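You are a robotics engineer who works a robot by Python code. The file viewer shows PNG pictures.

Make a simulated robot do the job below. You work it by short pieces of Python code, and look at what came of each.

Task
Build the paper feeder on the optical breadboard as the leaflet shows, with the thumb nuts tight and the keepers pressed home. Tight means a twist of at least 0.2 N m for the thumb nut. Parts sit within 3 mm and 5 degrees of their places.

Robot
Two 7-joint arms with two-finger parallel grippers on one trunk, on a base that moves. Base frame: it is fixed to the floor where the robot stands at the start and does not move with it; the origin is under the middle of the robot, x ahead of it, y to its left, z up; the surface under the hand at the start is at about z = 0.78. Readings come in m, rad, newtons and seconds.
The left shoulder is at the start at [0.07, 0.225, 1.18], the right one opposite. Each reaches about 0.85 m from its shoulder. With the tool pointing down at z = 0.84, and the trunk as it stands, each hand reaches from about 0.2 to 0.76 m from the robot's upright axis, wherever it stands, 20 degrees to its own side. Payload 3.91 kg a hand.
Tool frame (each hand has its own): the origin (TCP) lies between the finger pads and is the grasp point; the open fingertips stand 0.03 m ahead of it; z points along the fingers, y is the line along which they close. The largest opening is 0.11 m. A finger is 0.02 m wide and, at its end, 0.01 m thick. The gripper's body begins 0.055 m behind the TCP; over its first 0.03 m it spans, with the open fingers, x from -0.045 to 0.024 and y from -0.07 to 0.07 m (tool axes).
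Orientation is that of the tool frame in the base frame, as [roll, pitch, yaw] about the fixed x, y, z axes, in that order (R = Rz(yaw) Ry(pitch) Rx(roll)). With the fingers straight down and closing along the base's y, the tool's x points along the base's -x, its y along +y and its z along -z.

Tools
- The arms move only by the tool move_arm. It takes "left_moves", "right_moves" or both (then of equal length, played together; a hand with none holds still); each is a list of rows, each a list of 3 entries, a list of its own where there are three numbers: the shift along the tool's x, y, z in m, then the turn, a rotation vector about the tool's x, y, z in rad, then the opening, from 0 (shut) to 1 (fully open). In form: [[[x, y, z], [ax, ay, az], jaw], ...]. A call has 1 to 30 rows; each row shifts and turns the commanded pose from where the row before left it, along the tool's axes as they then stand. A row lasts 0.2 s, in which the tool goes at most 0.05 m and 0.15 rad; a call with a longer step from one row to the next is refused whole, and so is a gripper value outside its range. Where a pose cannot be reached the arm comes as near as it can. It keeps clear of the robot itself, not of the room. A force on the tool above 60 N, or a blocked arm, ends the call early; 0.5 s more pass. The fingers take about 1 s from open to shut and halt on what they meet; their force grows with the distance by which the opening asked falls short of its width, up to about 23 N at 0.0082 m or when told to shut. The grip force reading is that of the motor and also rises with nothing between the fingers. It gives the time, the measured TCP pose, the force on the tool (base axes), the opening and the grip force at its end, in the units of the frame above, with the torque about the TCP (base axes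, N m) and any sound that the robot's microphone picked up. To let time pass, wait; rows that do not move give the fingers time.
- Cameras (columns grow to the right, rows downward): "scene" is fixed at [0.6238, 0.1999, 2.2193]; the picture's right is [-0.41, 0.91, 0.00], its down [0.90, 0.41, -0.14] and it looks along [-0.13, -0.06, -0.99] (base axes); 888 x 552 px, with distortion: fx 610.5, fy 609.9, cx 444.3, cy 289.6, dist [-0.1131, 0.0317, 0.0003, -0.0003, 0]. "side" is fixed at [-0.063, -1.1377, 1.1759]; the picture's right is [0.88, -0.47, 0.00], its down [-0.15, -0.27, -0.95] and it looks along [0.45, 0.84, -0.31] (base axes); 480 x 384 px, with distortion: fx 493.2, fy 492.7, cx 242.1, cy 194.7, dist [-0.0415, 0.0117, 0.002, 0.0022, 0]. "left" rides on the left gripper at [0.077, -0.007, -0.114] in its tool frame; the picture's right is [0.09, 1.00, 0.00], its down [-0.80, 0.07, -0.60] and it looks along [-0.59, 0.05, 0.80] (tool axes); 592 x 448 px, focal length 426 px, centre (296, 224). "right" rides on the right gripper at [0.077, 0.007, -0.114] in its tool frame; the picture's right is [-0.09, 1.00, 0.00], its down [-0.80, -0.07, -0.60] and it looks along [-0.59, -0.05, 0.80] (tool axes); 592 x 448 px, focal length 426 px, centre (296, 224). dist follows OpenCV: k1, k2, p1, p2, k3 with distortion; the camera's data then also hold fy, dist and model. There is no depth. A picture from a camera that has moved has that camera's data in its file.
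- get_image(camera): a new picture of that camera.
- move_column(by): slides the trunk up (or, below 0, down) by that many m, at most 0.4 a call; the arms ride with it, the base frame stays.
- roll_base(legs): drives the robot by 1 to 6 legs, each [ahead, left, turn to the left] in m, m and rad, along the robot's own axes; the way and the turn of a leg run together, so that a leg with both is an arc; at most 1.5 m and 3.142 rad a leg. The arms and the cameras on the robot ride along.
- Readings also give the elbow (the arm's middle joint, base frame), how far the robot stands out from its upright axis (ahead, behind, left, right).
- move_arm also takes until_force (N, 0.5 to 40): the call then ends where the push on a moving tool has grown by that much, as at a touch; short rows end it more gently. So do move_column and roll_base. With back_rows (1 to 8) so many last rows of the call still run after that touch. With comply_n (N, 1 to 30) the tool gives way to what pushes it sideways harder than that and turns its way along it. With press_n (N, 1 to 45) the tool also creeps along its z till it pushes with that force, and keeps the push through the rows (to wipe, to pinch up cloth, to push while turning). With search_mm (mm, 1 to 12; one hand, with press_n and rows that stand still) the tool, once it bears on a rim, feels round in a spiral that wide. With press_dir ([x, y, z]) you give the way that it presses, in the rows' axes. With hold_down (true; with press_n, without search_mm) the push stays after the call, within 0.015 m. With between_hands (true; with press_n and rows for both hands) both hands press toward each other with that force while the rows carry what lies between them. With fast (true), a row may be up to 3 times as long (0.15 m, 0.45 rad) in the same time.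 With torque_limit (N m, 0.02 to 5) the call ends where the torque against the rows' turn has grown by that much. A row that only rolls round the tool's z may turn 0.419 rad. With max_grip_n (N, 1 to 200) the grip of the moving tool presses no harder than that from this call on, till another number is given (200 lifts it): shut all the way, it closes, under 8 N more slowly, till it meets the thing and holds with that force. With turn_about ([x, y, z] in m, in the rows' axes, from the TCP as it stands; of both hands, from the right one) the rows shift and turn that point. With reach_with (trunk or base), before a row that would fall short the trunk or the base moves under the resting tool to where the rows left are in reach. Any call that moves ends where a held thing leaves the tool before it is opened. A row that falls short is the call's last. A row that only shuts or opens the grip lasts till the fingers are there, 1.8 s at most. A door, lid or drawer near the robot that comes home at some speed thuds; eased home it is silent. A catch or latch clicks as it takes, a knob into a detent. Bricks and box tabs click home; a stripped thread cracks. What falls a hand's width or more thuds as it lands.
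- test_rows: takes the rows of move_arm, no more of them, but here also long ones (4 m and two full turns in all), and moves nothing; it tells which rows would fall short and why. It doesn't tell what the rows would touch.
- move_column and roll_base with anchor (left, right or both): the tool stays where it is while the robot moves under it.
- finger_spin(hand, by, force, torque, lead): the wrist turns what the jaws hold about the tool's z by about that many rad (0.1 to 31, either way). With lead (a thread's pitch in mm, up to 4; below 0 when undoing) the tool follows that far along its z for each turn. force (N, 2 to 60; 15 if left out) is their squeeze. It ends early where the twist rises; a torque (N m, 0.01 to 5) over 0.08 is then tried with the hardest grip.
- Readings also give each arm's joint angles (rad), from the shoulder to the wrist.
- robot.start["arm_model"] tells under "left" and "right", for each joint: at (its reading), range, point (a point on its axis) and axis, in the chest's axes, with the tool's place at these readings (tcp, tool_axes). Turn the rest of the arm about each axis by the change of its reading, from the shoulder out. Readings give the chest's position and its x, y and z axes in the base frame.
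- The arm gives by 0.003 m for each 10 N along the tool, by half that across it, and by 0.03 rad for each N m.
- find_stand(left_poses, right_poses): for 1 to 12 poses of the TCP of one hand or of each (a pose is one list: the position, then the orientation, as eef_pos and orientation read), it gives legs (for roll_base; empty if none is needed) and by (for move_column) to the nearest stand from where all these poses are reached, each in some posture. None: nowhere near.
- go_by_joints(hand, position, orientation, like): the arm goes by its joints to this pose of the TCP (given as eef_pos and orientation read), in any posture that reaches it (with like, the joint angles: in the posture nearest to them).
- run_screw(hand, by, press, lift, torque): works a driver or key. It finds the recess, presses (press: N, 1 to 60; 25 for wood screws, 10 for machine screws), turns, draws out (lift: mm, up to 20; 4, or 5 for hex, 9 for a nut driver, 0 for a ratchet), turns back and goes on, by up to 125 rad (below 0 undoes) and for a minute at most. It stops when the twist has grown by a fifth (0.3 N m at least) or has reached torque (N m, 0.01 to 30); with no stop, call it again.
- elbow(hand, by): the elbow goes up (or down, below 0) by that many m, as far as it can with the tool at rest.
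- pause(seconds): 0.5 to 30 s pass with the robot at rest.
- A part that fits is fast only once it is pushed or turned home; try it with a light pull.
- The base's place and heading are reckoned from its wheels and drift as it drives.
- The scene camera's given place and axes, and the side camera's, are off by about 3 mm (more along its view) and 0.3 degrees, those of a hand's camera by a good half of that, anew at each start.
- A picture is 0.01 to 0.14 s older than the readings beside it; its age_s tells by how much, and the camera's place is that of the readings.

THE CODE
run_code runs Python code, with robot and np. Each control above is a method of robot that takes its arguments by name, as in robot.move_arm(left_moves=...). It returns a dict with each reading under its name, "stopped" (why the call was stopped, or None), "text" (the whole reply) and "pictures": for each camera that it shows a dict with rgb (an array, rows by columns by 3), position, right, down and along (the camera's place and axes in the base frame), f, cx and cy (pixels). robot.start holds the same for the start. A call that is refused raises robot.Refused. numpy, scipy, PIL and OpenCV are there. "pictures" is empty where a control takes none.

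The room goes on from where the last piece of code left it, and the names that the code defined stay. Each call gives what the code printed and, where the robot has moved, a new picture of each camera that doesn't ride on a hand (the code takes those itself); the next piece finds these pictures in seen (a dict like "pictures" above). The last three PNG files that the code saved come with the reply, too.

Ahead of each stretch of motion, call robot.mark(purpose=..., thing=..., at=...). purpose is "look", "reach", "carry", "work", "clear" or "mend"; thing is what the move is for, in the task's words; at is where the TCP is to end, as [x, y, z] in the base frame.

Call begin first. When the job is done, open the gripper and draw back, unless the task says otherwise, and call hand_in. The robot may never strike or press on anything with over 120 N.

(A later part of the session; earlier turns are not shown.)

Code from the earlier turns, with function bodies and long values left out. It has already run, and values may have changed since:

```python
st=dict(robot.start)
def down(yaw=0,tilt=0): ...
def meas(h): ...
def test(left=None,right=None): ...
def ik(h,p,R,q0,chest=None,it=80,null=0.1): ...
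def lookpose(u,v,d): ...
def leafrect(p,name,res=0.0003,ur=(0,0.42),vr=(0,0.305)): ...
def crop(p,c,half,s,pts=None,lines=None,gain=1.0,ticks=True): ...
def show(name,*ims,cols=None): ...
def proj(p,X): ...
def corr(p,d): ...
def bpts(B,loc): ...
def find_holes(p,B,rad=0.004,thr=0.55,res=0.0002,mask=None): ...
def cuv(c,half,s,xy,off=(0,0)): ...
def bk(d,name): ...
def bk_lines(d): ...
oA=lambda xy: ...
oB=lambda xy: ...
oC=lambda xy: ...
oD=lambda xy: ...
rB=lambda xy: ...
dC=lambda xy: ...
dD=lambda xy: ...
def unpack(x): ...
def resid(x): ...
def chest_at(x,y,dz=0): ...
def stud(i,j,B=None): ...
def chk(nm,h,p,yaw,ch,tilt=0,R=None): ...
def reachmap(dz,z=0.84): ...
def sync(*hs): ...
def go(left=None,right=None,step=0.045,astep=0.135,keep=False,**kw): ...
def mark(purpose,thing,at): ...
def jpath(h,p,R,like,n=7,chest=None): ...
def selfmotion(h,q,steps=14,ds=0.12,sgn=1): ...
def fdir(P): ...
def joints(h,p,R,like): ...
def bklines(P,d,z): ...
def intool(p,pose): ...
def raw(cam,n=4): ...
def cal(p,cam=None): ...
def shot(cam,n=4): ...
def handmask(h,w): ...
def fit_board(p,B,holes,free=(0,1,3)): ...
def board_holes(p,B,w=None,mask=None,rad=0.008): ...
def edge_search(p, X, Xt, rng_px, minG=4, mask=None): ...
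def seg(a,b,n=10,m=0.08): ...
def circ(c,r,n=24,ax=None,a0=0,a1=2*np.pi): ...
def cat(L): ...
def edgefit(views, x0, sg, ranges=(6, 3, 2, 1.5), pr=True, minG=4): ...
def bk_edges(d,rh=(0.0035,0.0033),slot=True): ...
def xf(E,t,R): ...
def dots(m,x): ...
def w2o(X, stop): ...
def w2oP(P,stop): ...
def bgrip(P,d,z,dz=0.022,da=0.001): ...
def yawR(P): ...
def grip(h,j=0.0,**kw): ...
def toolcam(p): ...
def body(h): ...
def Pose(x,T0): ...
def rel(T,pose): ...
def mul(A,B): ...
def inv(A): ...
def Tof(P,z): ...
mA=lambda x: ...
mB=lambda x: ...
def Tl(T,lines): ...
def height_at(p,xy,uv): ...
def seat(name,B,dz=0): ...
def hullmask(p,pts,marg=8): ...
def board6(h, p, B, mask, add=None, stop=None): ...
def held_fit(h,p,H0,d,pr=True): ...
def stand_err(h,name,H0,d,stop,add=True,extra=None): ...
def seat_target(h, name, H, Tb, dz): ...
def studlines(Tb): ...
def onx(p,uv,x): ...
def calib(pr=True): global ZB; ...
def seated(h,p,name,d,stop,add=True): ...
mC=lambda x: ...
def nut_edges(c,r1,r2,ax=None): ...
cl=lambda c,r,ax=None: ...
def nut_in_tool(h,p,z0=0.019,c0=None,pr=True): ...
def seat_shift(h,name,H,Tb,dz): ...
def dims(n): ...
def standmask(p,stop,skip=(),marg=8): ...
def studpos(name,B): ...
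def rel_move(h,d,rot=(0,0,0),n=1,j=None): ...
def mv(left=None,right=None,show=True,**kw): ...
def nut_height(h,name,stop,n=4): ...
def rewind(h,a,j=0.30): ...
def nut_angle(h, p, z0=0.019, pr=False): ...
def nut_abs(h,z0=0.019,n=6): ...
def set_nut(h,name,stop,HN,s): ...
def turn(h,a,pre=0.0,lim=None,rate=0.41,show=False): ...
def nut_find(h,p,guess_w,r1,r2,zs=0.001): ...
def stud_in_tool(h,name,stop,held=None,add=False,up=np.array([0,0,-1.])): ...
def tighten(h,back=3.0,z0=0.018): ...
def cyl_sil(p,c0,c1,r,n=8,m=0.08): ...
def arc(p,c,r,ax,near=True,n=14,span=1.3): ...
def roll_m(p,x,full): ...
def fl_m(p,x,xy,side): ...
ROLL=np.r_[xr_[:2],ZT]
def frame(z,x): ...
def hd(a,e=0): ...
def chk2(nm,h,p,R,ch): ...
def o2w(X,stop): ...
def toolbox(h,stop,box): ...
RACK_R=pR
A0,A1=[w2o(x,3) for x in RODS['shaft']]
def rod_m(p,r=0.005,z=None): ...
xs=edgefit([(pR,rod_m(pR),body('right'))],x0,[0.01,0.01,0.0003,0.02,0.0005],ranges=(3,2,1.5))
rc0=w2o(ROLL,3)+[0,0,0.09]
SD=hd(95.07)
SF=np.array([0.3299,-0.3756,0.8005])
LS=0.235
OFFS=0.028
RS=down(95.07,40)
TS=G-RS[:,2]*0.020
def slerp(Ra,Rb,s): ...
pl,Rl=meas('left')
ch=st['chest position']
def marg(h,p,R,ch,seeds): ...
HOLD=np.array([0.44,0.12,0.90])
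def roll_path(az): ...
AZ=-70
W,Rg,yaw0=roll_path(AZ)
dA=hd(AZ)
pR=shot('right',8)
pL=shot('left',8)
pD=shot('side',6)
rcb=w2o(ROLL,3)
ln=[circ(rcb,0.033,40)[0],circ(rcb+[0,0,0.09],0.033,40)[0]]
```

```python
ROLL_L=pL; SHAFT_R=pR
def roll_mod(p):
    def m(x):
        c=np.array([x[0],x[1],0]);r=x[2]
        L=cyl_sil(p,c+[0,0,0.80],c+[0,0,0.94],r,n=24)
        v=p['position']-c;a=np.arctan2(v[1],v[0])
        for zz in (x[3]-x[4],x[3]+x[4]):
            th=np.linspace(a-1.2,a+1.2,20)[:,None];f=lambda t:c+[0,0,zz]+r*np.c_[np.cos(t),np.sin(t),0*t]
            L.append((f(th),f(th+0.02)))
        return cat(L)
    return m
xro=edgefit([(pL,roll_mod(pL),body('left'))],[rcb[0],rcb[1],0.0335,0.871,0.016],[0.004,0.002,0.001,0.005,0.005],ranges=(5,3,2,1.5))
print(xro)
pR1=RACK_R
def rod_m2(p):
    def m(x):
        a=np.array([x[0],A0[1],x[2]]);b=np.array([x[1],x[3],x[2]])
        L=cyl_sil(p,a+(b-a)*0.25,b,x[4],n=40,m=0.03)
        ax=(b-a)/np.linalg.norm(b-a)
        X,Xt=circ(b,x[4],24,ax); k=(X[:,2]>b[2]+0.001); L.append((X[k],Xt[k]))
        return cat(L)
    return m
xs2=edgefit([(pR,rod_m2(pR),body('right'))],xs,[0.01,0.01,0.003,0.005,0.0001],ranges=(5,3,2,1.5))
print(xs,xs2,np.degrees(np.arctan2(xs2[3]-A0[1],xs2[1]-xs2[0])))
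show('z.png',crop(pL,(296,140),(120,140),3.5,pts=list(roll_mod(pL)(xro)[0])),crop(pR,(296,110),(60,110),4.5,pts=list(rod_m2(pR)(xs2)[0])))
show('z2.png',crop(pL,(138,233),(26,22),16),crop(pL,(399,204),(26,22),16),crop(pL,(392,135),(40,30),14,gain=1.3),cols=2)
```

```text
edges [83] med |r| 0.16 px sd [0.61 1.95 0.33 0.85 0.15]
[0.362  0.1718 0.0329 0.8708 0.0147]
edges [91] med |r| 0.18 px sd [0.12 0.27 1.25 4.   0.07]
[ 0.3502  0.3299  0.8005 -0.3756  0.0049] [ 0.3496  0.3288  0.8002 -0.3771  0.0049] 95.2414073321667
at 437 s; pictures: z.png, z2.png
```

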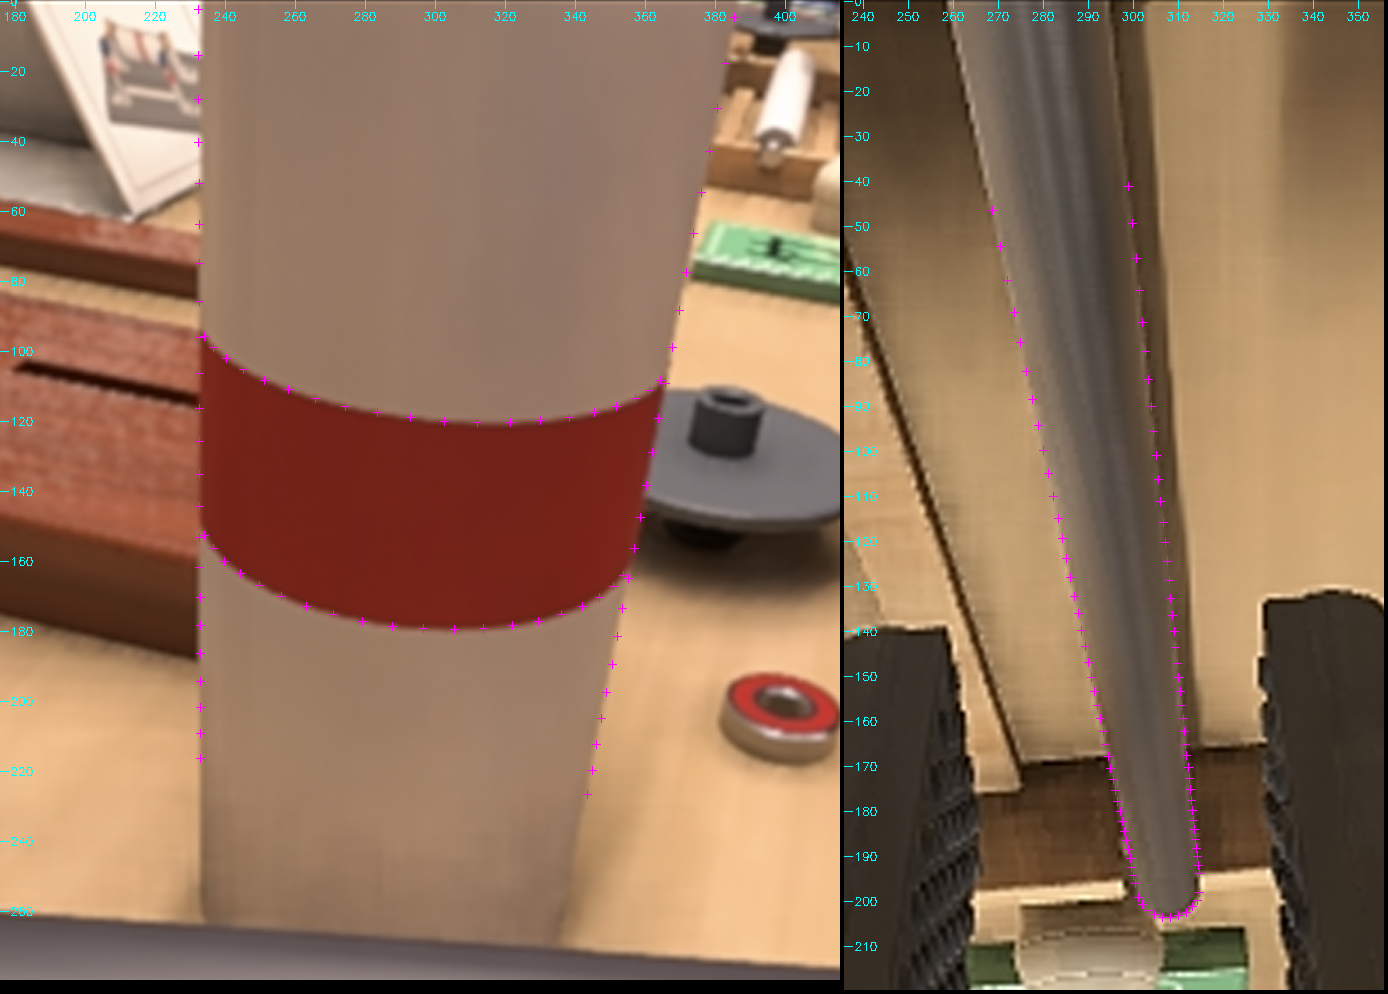

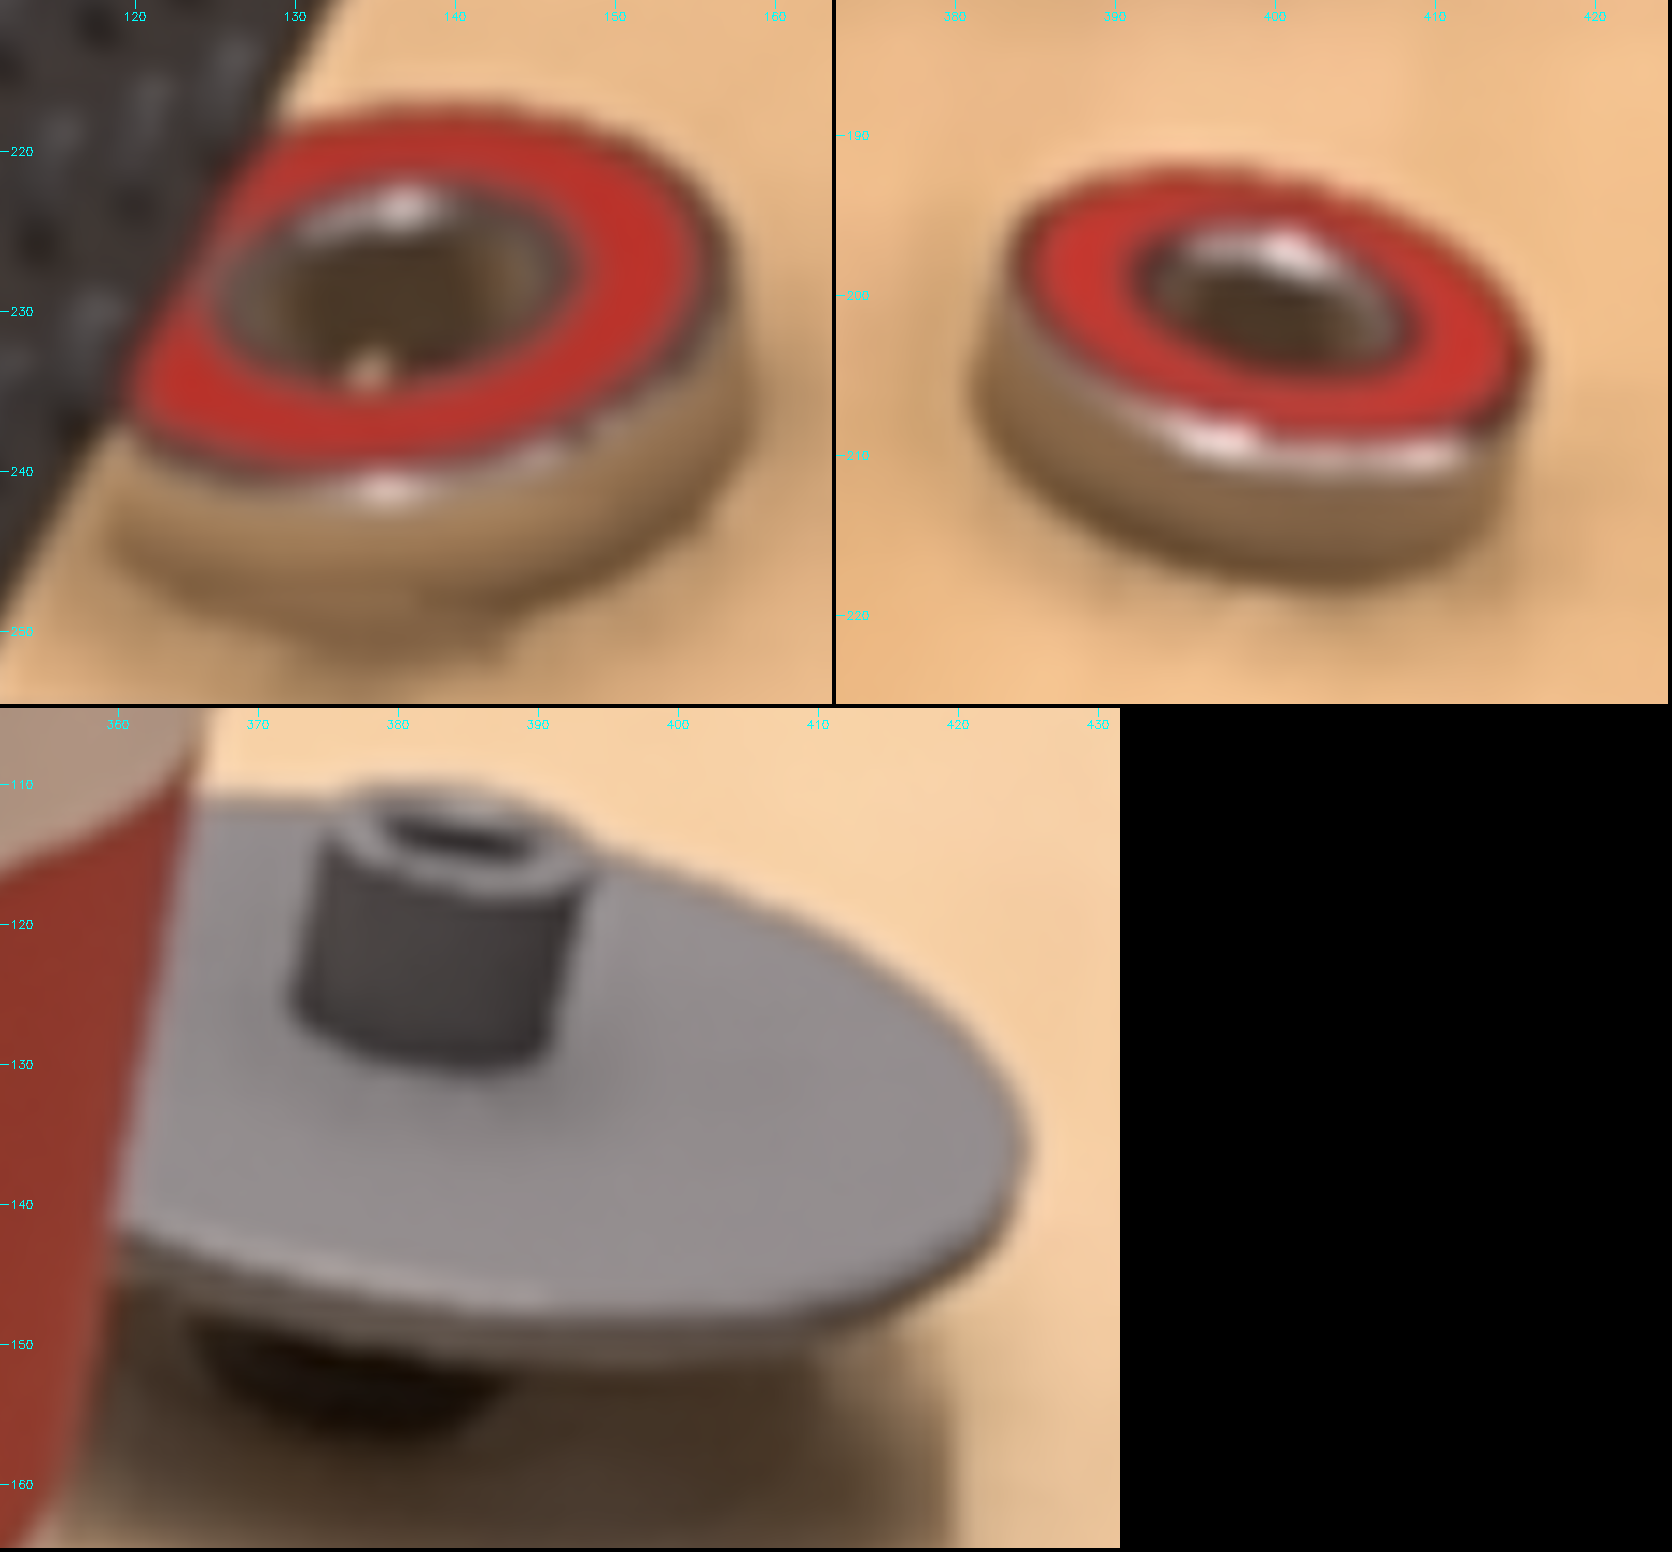

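```python
RC=np.array([xro[0],xro[1],xro[3]])
SF=np.array([xs2[1],xs2[3],0.8003]); SD=hd(95.2)
G=SF-SD*(LS/2+OFFS); RS=down(95.2,40); TS=G-RS[:,2]*0.020
tl_=RC+dA*0.023
r=go(left=[(RC-dA*0.03,Rg,1.0),(RC+dA*0.013,Rg,0.85),(tl_,Rg,0.72,0.004)],right=[(TS+[0,0,0.008],RS,0.22,0.012),(TS,RS,0.2,0.004)])
pR=shot('right',4); pL=shot('left',4)
show('z.png',crop(pL,(296,140),(296,140),1.6),crop(pR,(296,140),(296,140),1.6,lines=[np.array([SF,SF-SD*LS*0.7])]),cols=2)
```

```text
t=440.0 stopped=None
  left [0.3716 0.1505 0.8723] err mm [1.7 0.3 1.5] deg [-0.02  0.16  0.18] F [-0.1, 0.0, 0.4] M [0.0, 0.0, 0.02] w 0.0791 gf 0.0 q [ 0.82  1.14 -2.12  1.71  0.8   0.76 -2.17]
  right [ 0.3444 -0.5371  0.8188] err mm [ 1.3 -2.3  3.2] deg [0.04 0.07 0.4 ] F [0.1, 0.8, -0.4] M [-0.03, -0.03, -0.03] w 0.0226 gf 0.0 q [ 1.31  1.28 -2.24  0.97 -0.97  1.07 -0.37]
  > left joints allow a turn about the tool's z of: [0.873, -5.411]
  > right joints allow a turn about the tool's z of: [3.665, -2.793]
at 440 s; pictures: scene, side, z.png
```

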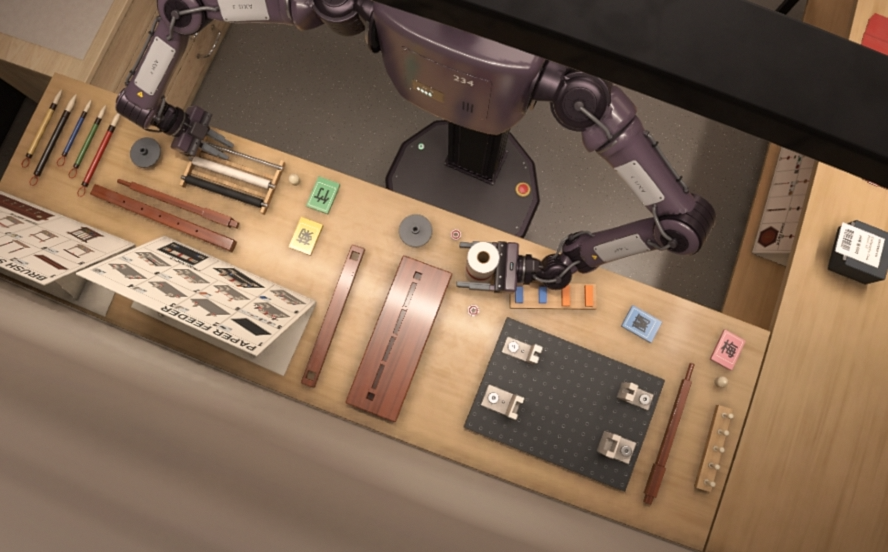

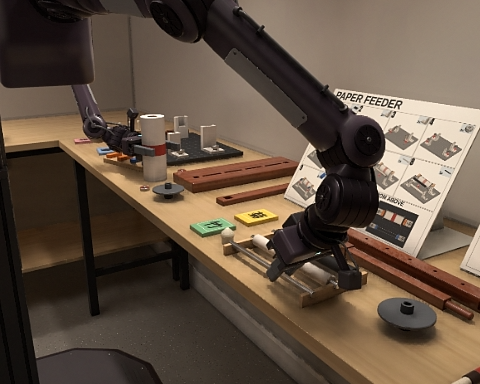

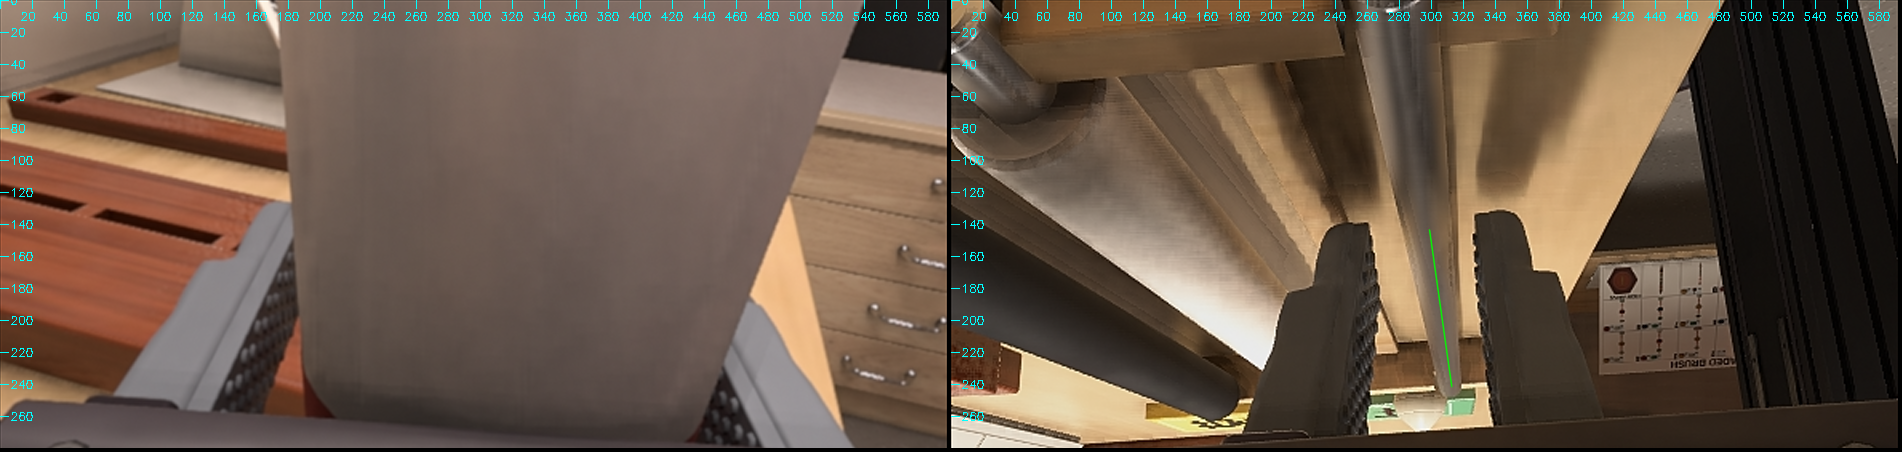

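```python
def roll_tool(p,x0=(0,-0.022,0,0),pr=True):
    t=toolcam(p['raw'])
    def m(x):
        a=np.array([0,x[0],x[1]]);d=np.array([1,x[2],x[3]])
        return cat(cyl_sil(t,a+d*0.0,a+d*0.075,0.033,n=40,m=0.02))
    x=edgefit([(t,m,body('left'))],x0,[0.005,0.005,0.03,0.03],ranges=(14,6,3,1.5),pr=pr)
    return x,t,m
xl,t,m=roll_tool(pL); print(xl*1e3)
def shaft_tool(p,x0,pr=True,ranges=(8,4,2,1.5),s0=-0.06,s1=0.14):
    t=toolcam(p['raw'])
    def m(x):
        d=np.array([-np.cos(x[3]),x[2],np.sin(x[3])]);n=np.array([np.sin(x[3]),0,np.cos(x[3])])
        a=np.array([0,x[0],0.02])+n*x[1]
        return cat(cyl_sil(t,a+d*s0,a+d*s1,0.00495,n=50,m=0.02))
    x=edgefit([(t,m,body('right'))],x0,[0.003,0.003,0.02,0.02],ranges=ranges,pr=pr)
    return x,t,m
xr,t2,m2=shaft_tool(pR,[0,0.002,0,np.radians(40)]); print(xr[:3]*1e3,np.degrees(xr[3]))
show('z.png',crop(t,(340,140),(200,140),2.3,pts=list(m(xl)[0])),crop(t2,(296,130),(70,130),3.5,pts=list(m2(xr)[0])),crop(pR,(282,15),(30,16),16,gain=1.3),cols=2)
```

```text
edges [63] med |r| 0.16 px sd [0.04 0.1  0.94 2.33]
[  2.4799 -21.2239   3.5188   3.8954]
edges [94] med |r| 0.15 px sd [0.03 0.19 0.48 3.64]
[  2.4934  -0.6    -14.2385] 42.854628242232636
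at 440 s; pictures: z.png
```

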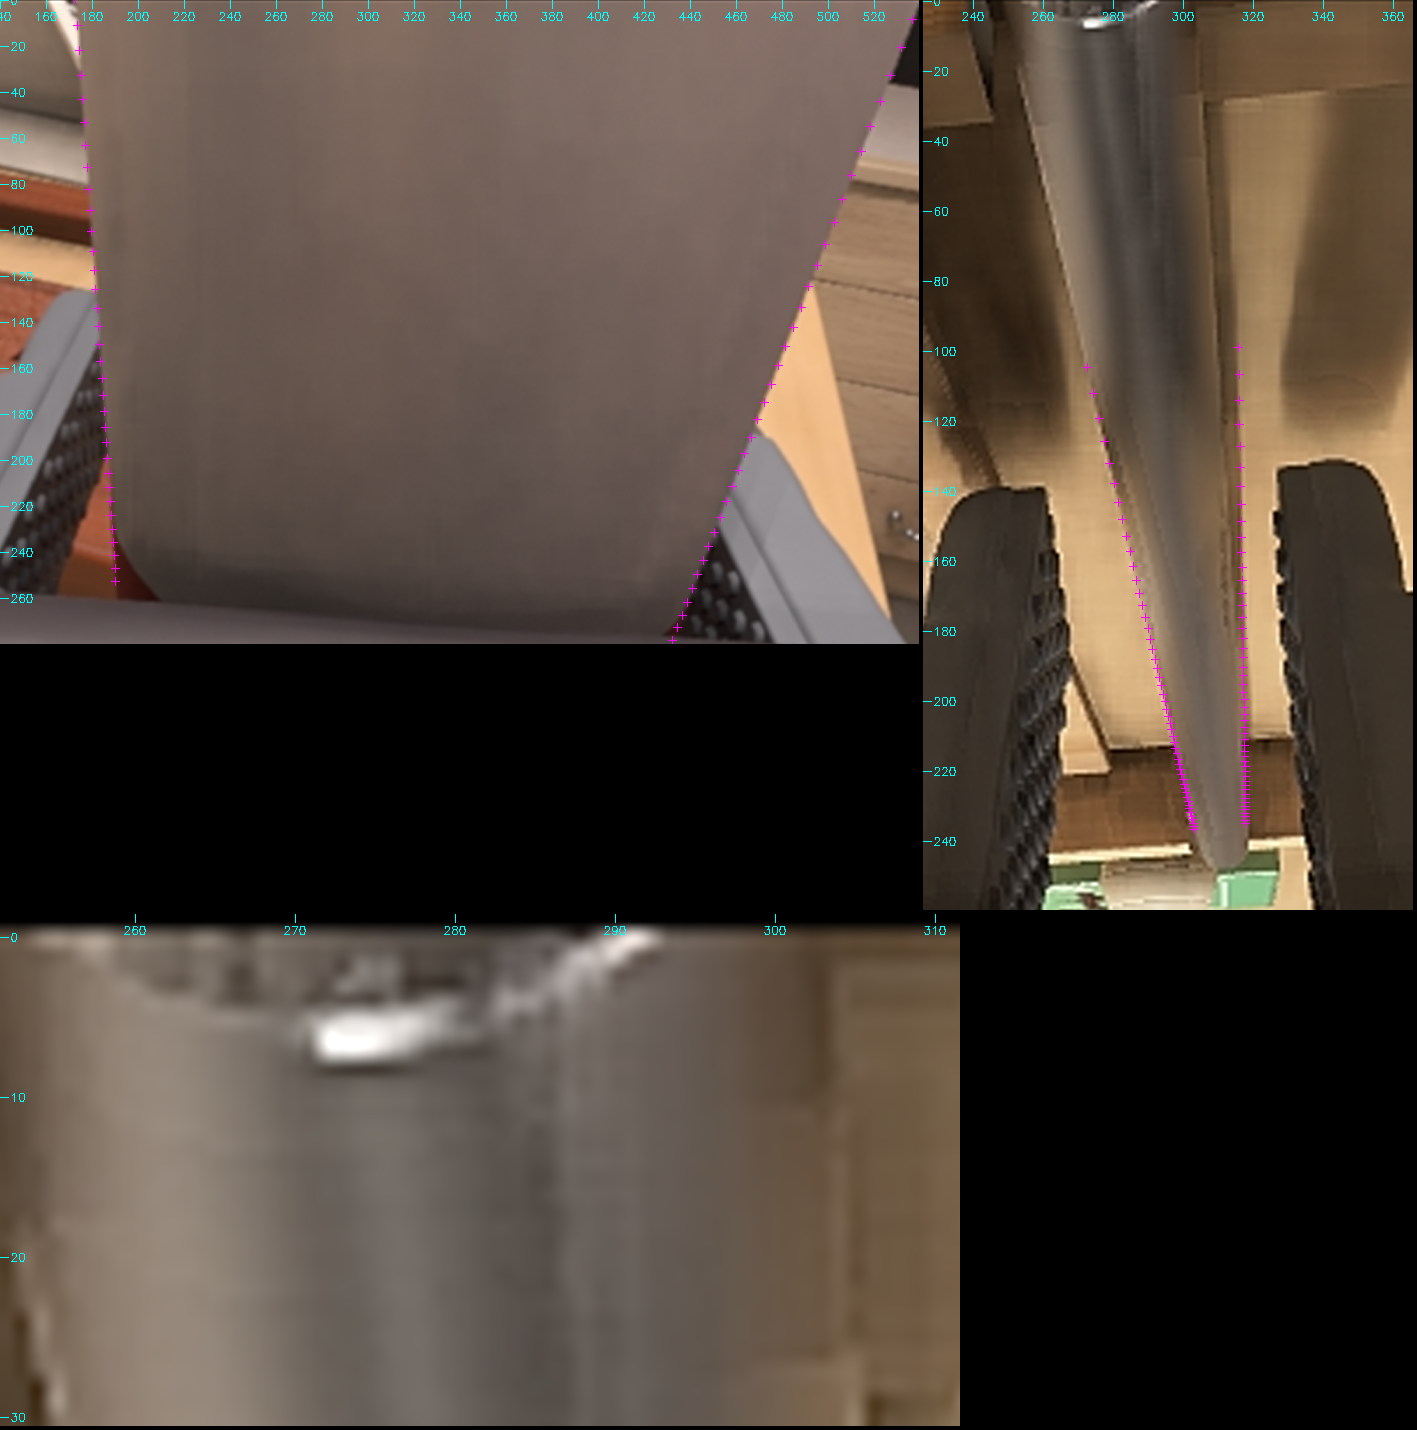

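```python
pr_,Rr_=meas('right')
dR=np.array([0,0.0017,0])+Rr_.T@np.array([0,0,-0.0022])
r=mv(left=rel_move('left',[0,0.0023,0.0016],n=2,j=0.66)+[[[0,0,0],[0,0,0],0.0]],right=rel_move('right',dR,n=2,j=0.16)+[[[0,0,0],[0,0,0],0.0]],max_grip_n=200)
pR=shot('right',4); pL=shot('left',4)
xl,t,m=roll_tool(pL); print(xl*1e3)
xr,t2,m2=shaft_tool(pR,[0,0.0,0,np.radians(40)],s0=0.03); print(xr[:3]*1e3,np.degrees(xr[3]))
show('z.png',crop(t,(340,140),(200,140),2.3,pts=list(m(xl)[0])),crop(t2,(296,130),(70,130),3.5,pts=list(m2(xr)[0])),cols=2)
```

```text
t=442.0 stopped=None
  left [0.3692 0.1474 0.8734] err mm [-0.8 -0.8  1.1] deg [-0.27  0.   -0.06] F [-0.1, 1.2, 4.1] M [0.07, 0.11, 0.0] w 0.0653 gf 22.8 q [ 0.82  1.14 -2.12  1.72  0.8   0.76 -2.18]
  right [ 0.3437 -0.5349  0.8158] err mm [ 1.   2.4 -0.8] deg [ 0.29 -0.07 -0.08] F [0.1, -0.4, 0.6] M [0.02, -0.05, -0.04] w 0.0091 gf 23.0 q [ 1.3   1.28 -2.23  0.96 -0.96  1.08 -0.36]
  > left joints allow a turn about the tool's z of: [0.873, -5.411]
  > right joints allow a turn about the tool's z of: [3.665, -2.793]
edges [61] med |r| 0.14 px sd [0.04 0.09 0.89 2.18]
[  0.1592 -21.2113   4.1786   1.8074]
edges [95] med |r| 0.15 px sd [0.11 0.64 1.14 7.19]
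[ -0.4516   5.0776 -21.701 ] 45.25832160532295
at 442 s; pictures: scene, side, z.png
```

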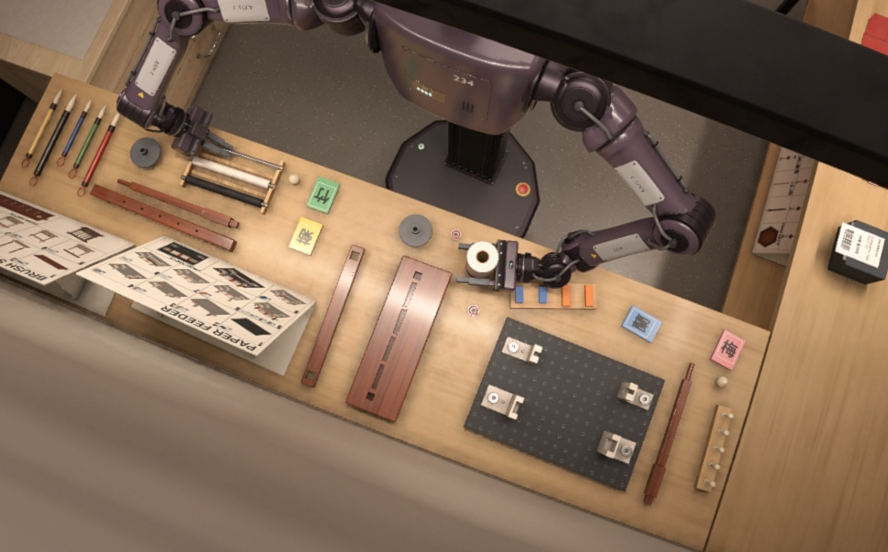

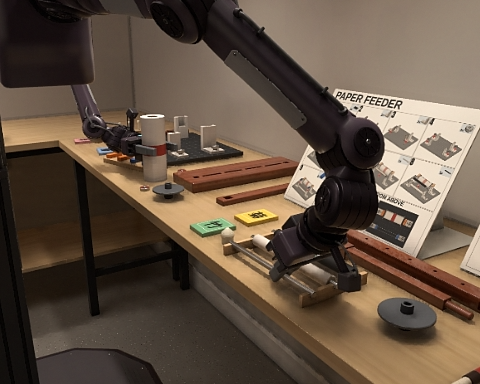

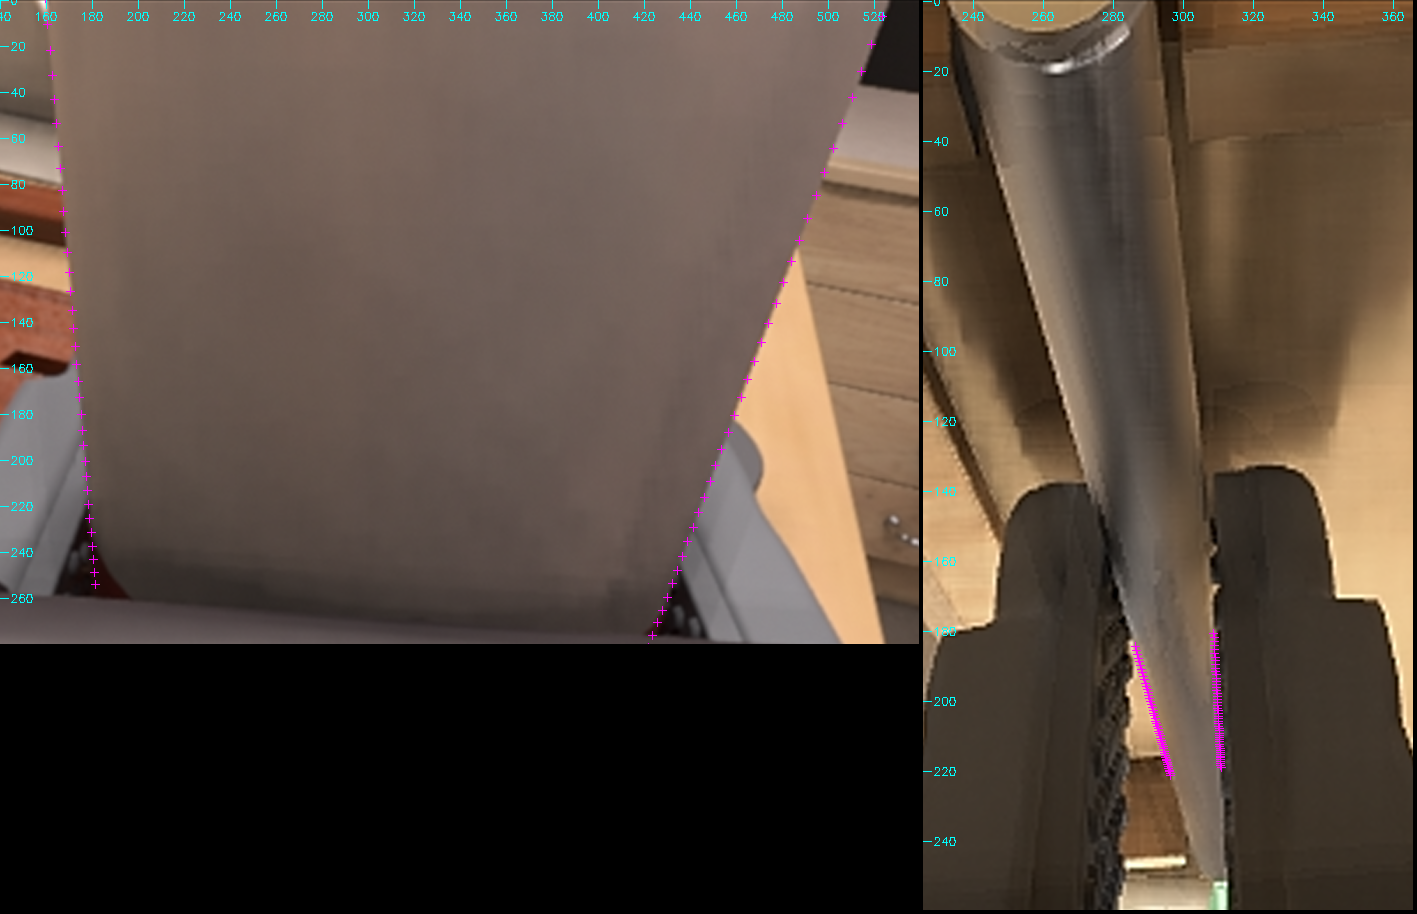

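```python
mark('carry','paper roll and shaft',HOLD)
pl,Rl=meas('left'); pr_,Rr_=meas('right')
pR0=pR
r=go(left=[(pl+[0,0,0.012],Rl,0,0.012),(pl+[0,0,0.04],Rl,0,0.03)],right=[(pr_+[0,0,0.012],Rr_,0,0.012),(pr_+[0,0,0.06],Rr_,0,0.03)])
pR=shot('right',6); pL=shot('left',4); pD=shot('side',6)
xl,t,m=roll_tool(pL); print(xl*1e3)
show('z.png',crop(pR0,(296,135),(70,135),3.3),crop(pR,(296,135),(70,135),3.3),crop(pD,(290,240),(90,70),5),cols=3)
```

```text
t=443.5 stopped=None
  left [0.3668 0.1475 0.913 ] err mm [-2.4  0.1 -0.4] deg [ 0.3  -0.2   0.47] F [-0.9, 1.6, 2.5] M [0.17, -0.01, 0.03] w 0.0645 gf 23.1 q [ 0.95  1.29 -2.16  1.92  0.66  0.73 -2.24]
  right [ 0.343  -0.5371  0.8741] err mm [-0.7 -2.2 -1.7] deg [-0.11 -0.01 -0.  ] F [0.0, -0.4, -1.2] M [-0.1, -0.01, 0.0] w 0.0091 gf 22.9 q [ 1.6   1.39 -2.28  1.06 -1.31  0.96 -0.54]
  > left joints allow a turn about the tool's z of: [0.873, -5.236]
  > right joints allow a turn about the tool's z of: [3.665, -2.443]
edges [43] med |r| 0.13 px sd [0.05 0.13 1.82 4.29]
[  0.1989 -21.6893  -5.0665   3.7243]
at 444 s; pictures: scene, side, z.png
```

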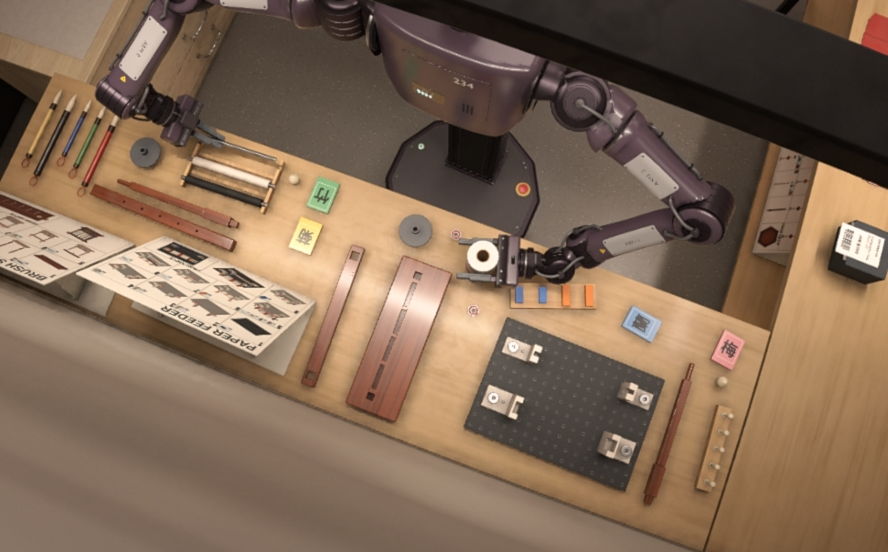

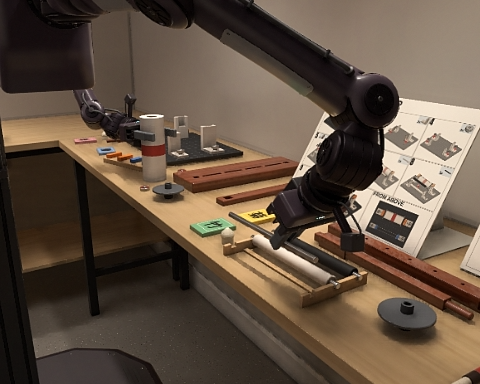

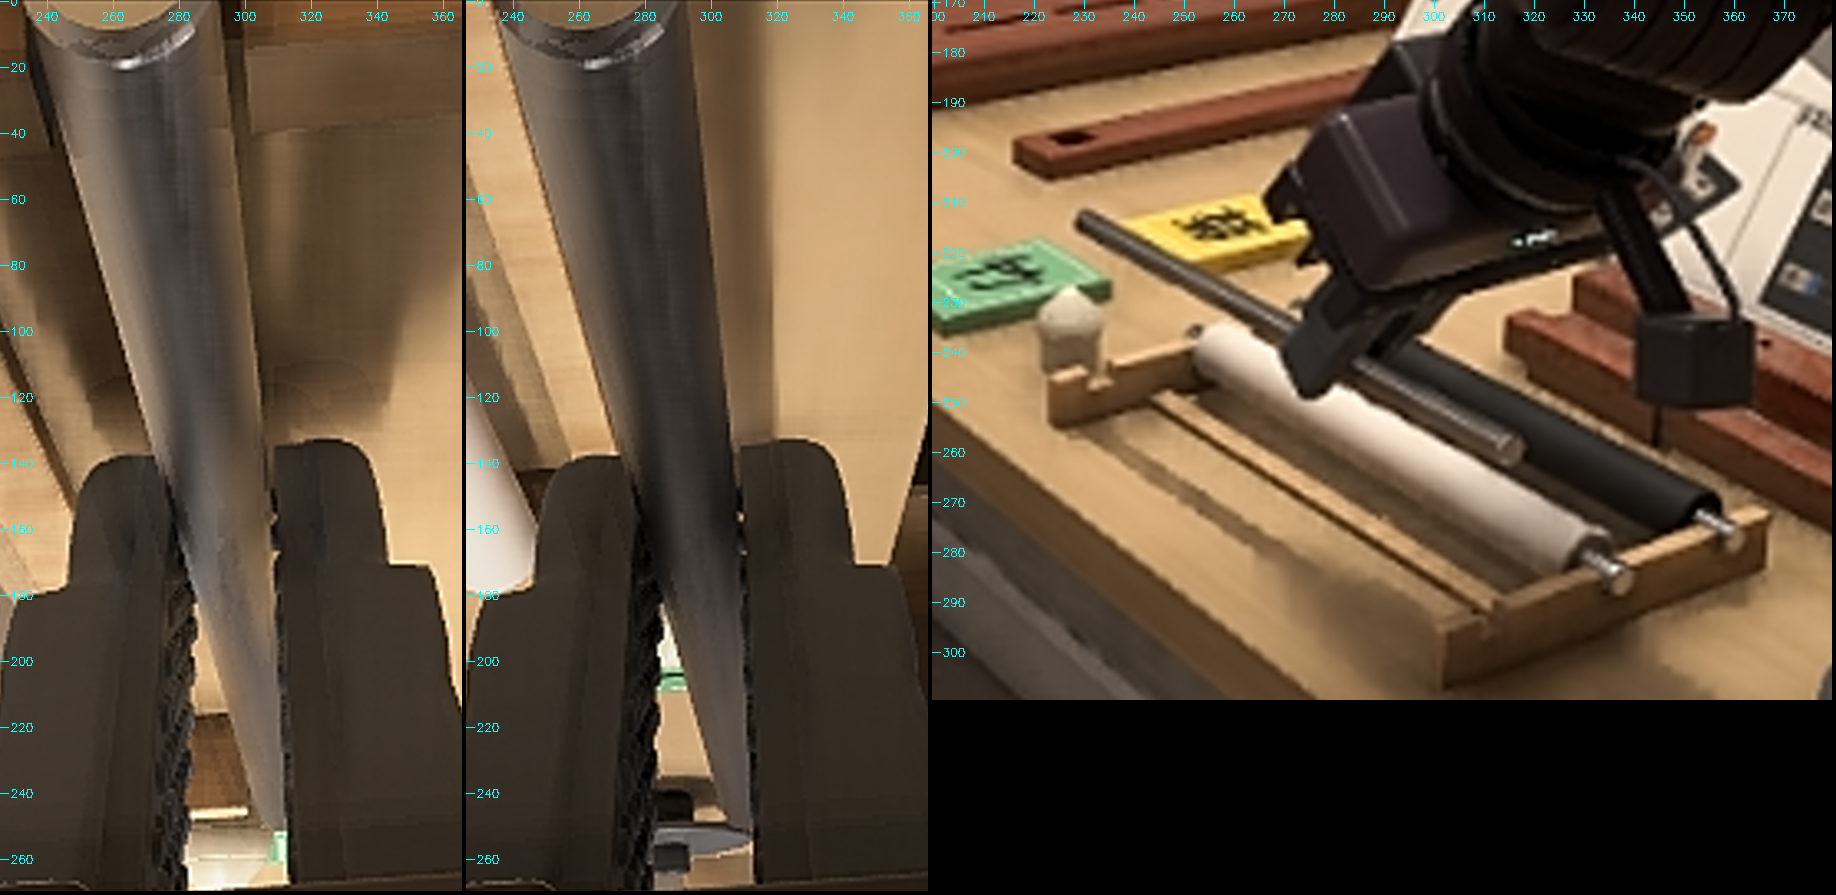

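```python
pS=shot('scene',6)
show('z.png',crop(pD,(145,145),(50,50),9),crop(pS,(490,258),(50,40),9),crop(pL,(296,140),(296,140),1.6),cols=2)
print(st['text'])
```

```text
clock: 443.5
left_eef_pos: [0.3668, 0.1475, 0.913]
left_orientation: [-1.349, -1.57, -3.004]
left_wrist_force: [-0.9, 1.6, 2.5]
left_moment: [0.17, -0.01, 0.03]
left_grip_width: 0.0645
left_gripper_force: 23.1
left_joint angles: [0.951, 1.288, -2.157, 1.918, 0.66, 0.726, -2.243]
left_elbow: [0.1698, 0.5046, 1.1838]
right_eef_pos: [0.343, -0.5371, 0.8741]
right_orientation: [-3.141, 0.702, -1.474]
right_wrist_force: [0.0, -0.4, -1.2]
right_moment: [-0.1, -0.01, 0.0]
right_grip_width: 0.0091
right_gripper_force: 22.9
right_joint angles: [1.595, 1.391, -2.283, 1.063, -1.307, 0.963, -0.543]
right_elbow: [0.1713, -0.5219, 1.2372]
left joints allow a turn about the tool's z of: [0.873, -5.236]
right joints allow a turn about the tool's z of: [3.665, -2.443]
trunk travel left (down, up): [-0.747, 0.193]
robot x, y, heading: [0.0294, -0.0105, 0.009]
stands out: [0.406, 0.265, 0.58, 0.717]
chest position: [0.0304, -0.0082, 1.249]
chest axes: [[1.0, 0.0096, -0.0024], [-0.0096, 1.0, 0.001], [0.0024, -0.0009, 1.0]]
at 444 s; pictures: z.png
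```

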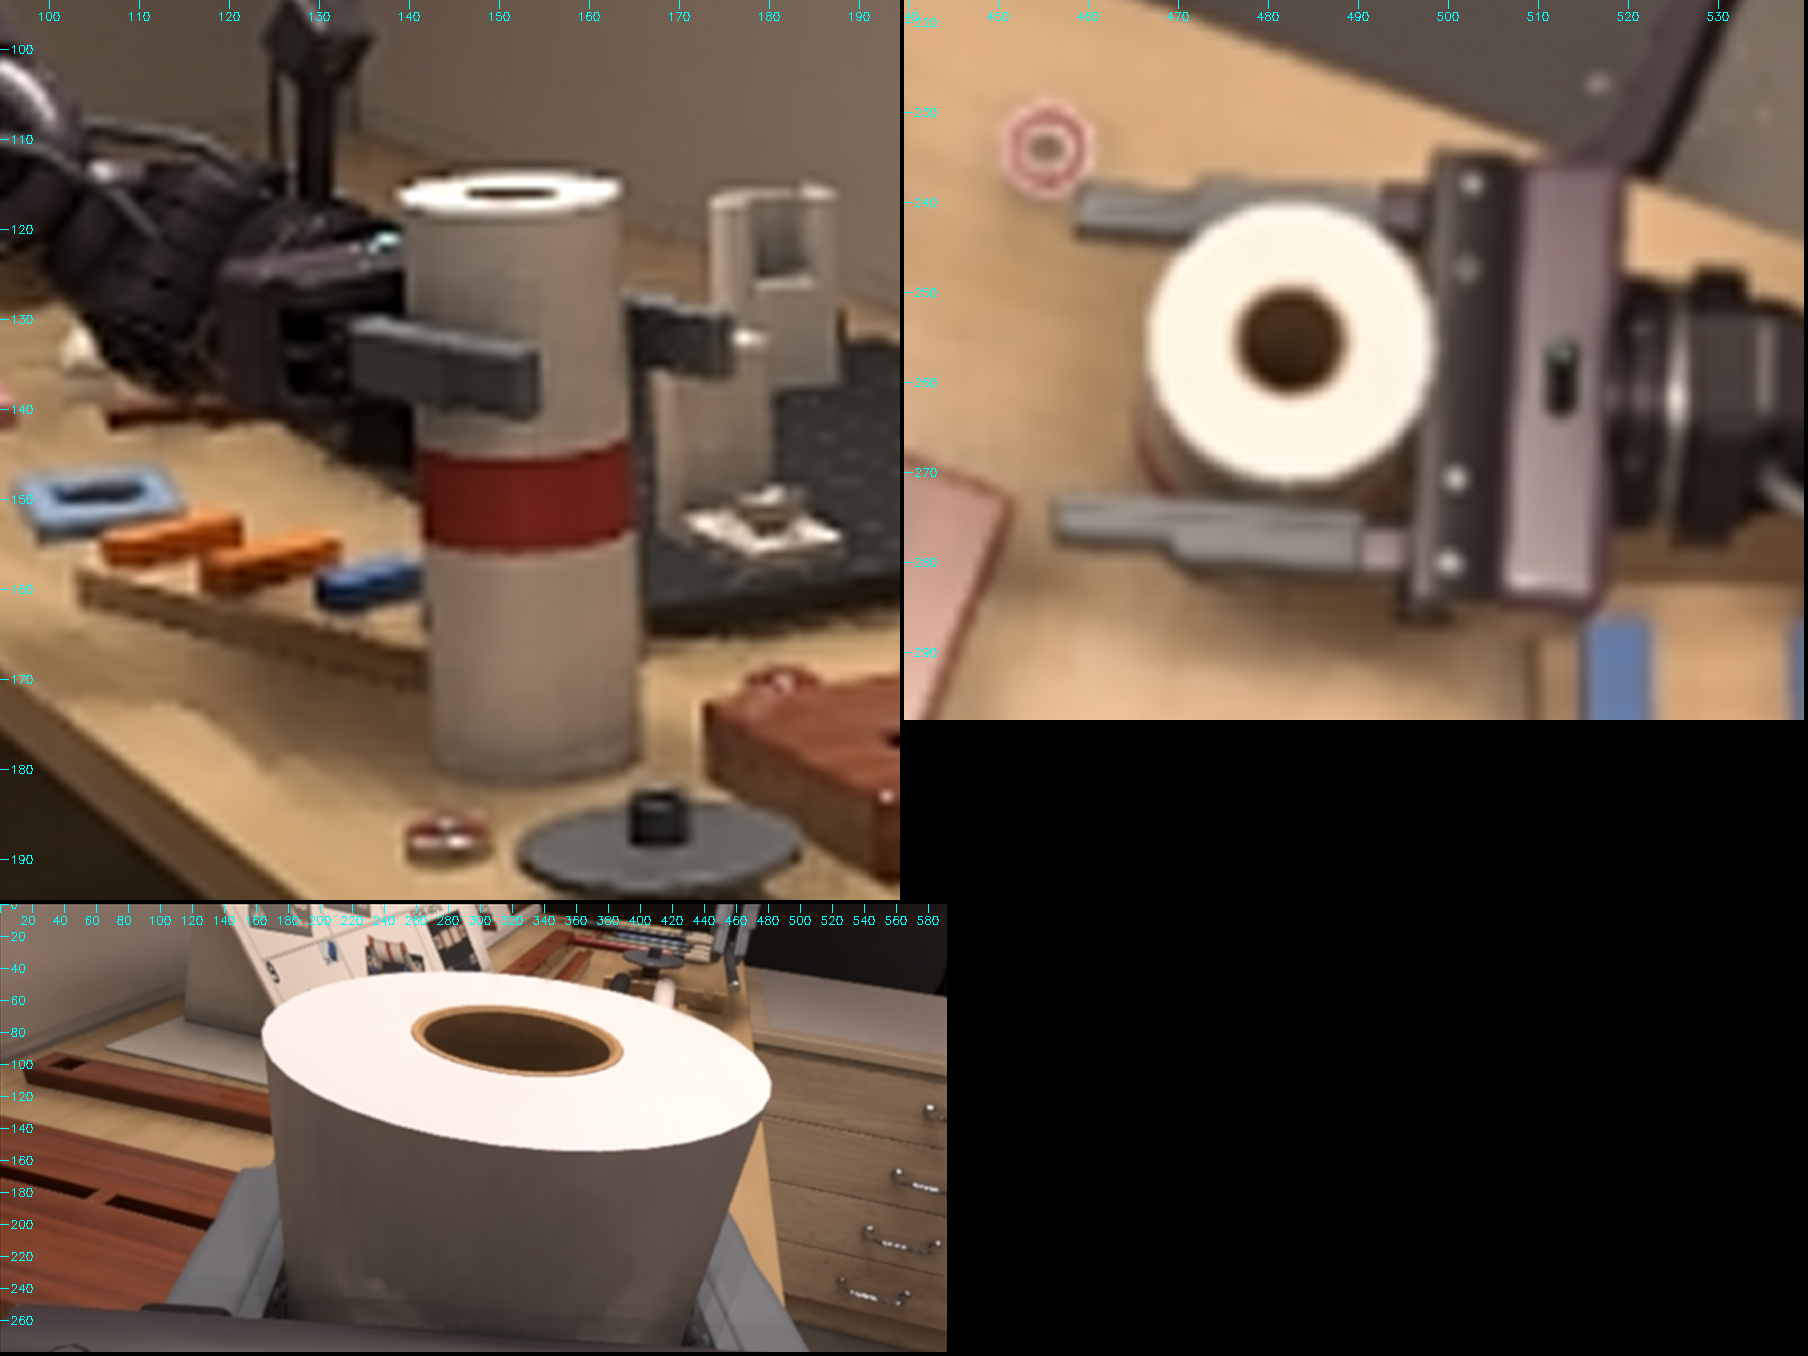

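```python
pL=shot('left',8); t=toolcam(pL['raw'])
def top_m(x):
    c=np.array([x[0],x[1],x[2]]);ax=np.array([1,x[3],x[4]]);ax/=np.linalg.norm(ax)
    return cat([circ(c,0.033,60,ax),circ(c,x[5],40,ax),circ(c,x[6],40,ax)]+cyl_sil(t,c-ax*0.045,c,0.033,n=20))
xt=edgefit([(t,top_m,body('left'))],[0.048,0,-0.0217,0,0,0.0142,0.0127],[0.005,0.003,0.003,0.02,0.02,0.001,0.001],ranges=(10,4,2,1.5))
print(xt*1e3)
pl,Rl=meas('left'); print(pl+Rl@xt[:3], Rl@np.array([1,xt[3],xt[4]]))
show('z.png',crop(t,(320,100),(180,80),5,pts=list(top_m(xt)[0])))
```

```text
edges [156] med |r| 0.21 px sd [0.02 0.02 0.04 0.92 0.83 0.04 0.04]
[ 46.3388  -0.0592 -21.5335  -6.0596   2.5083  13.276   13.2732]
[0.3592 0.1677 0.9593] [ 0.0058 -0.0003  1.    ]
at 444 s; pictures: z.png
```

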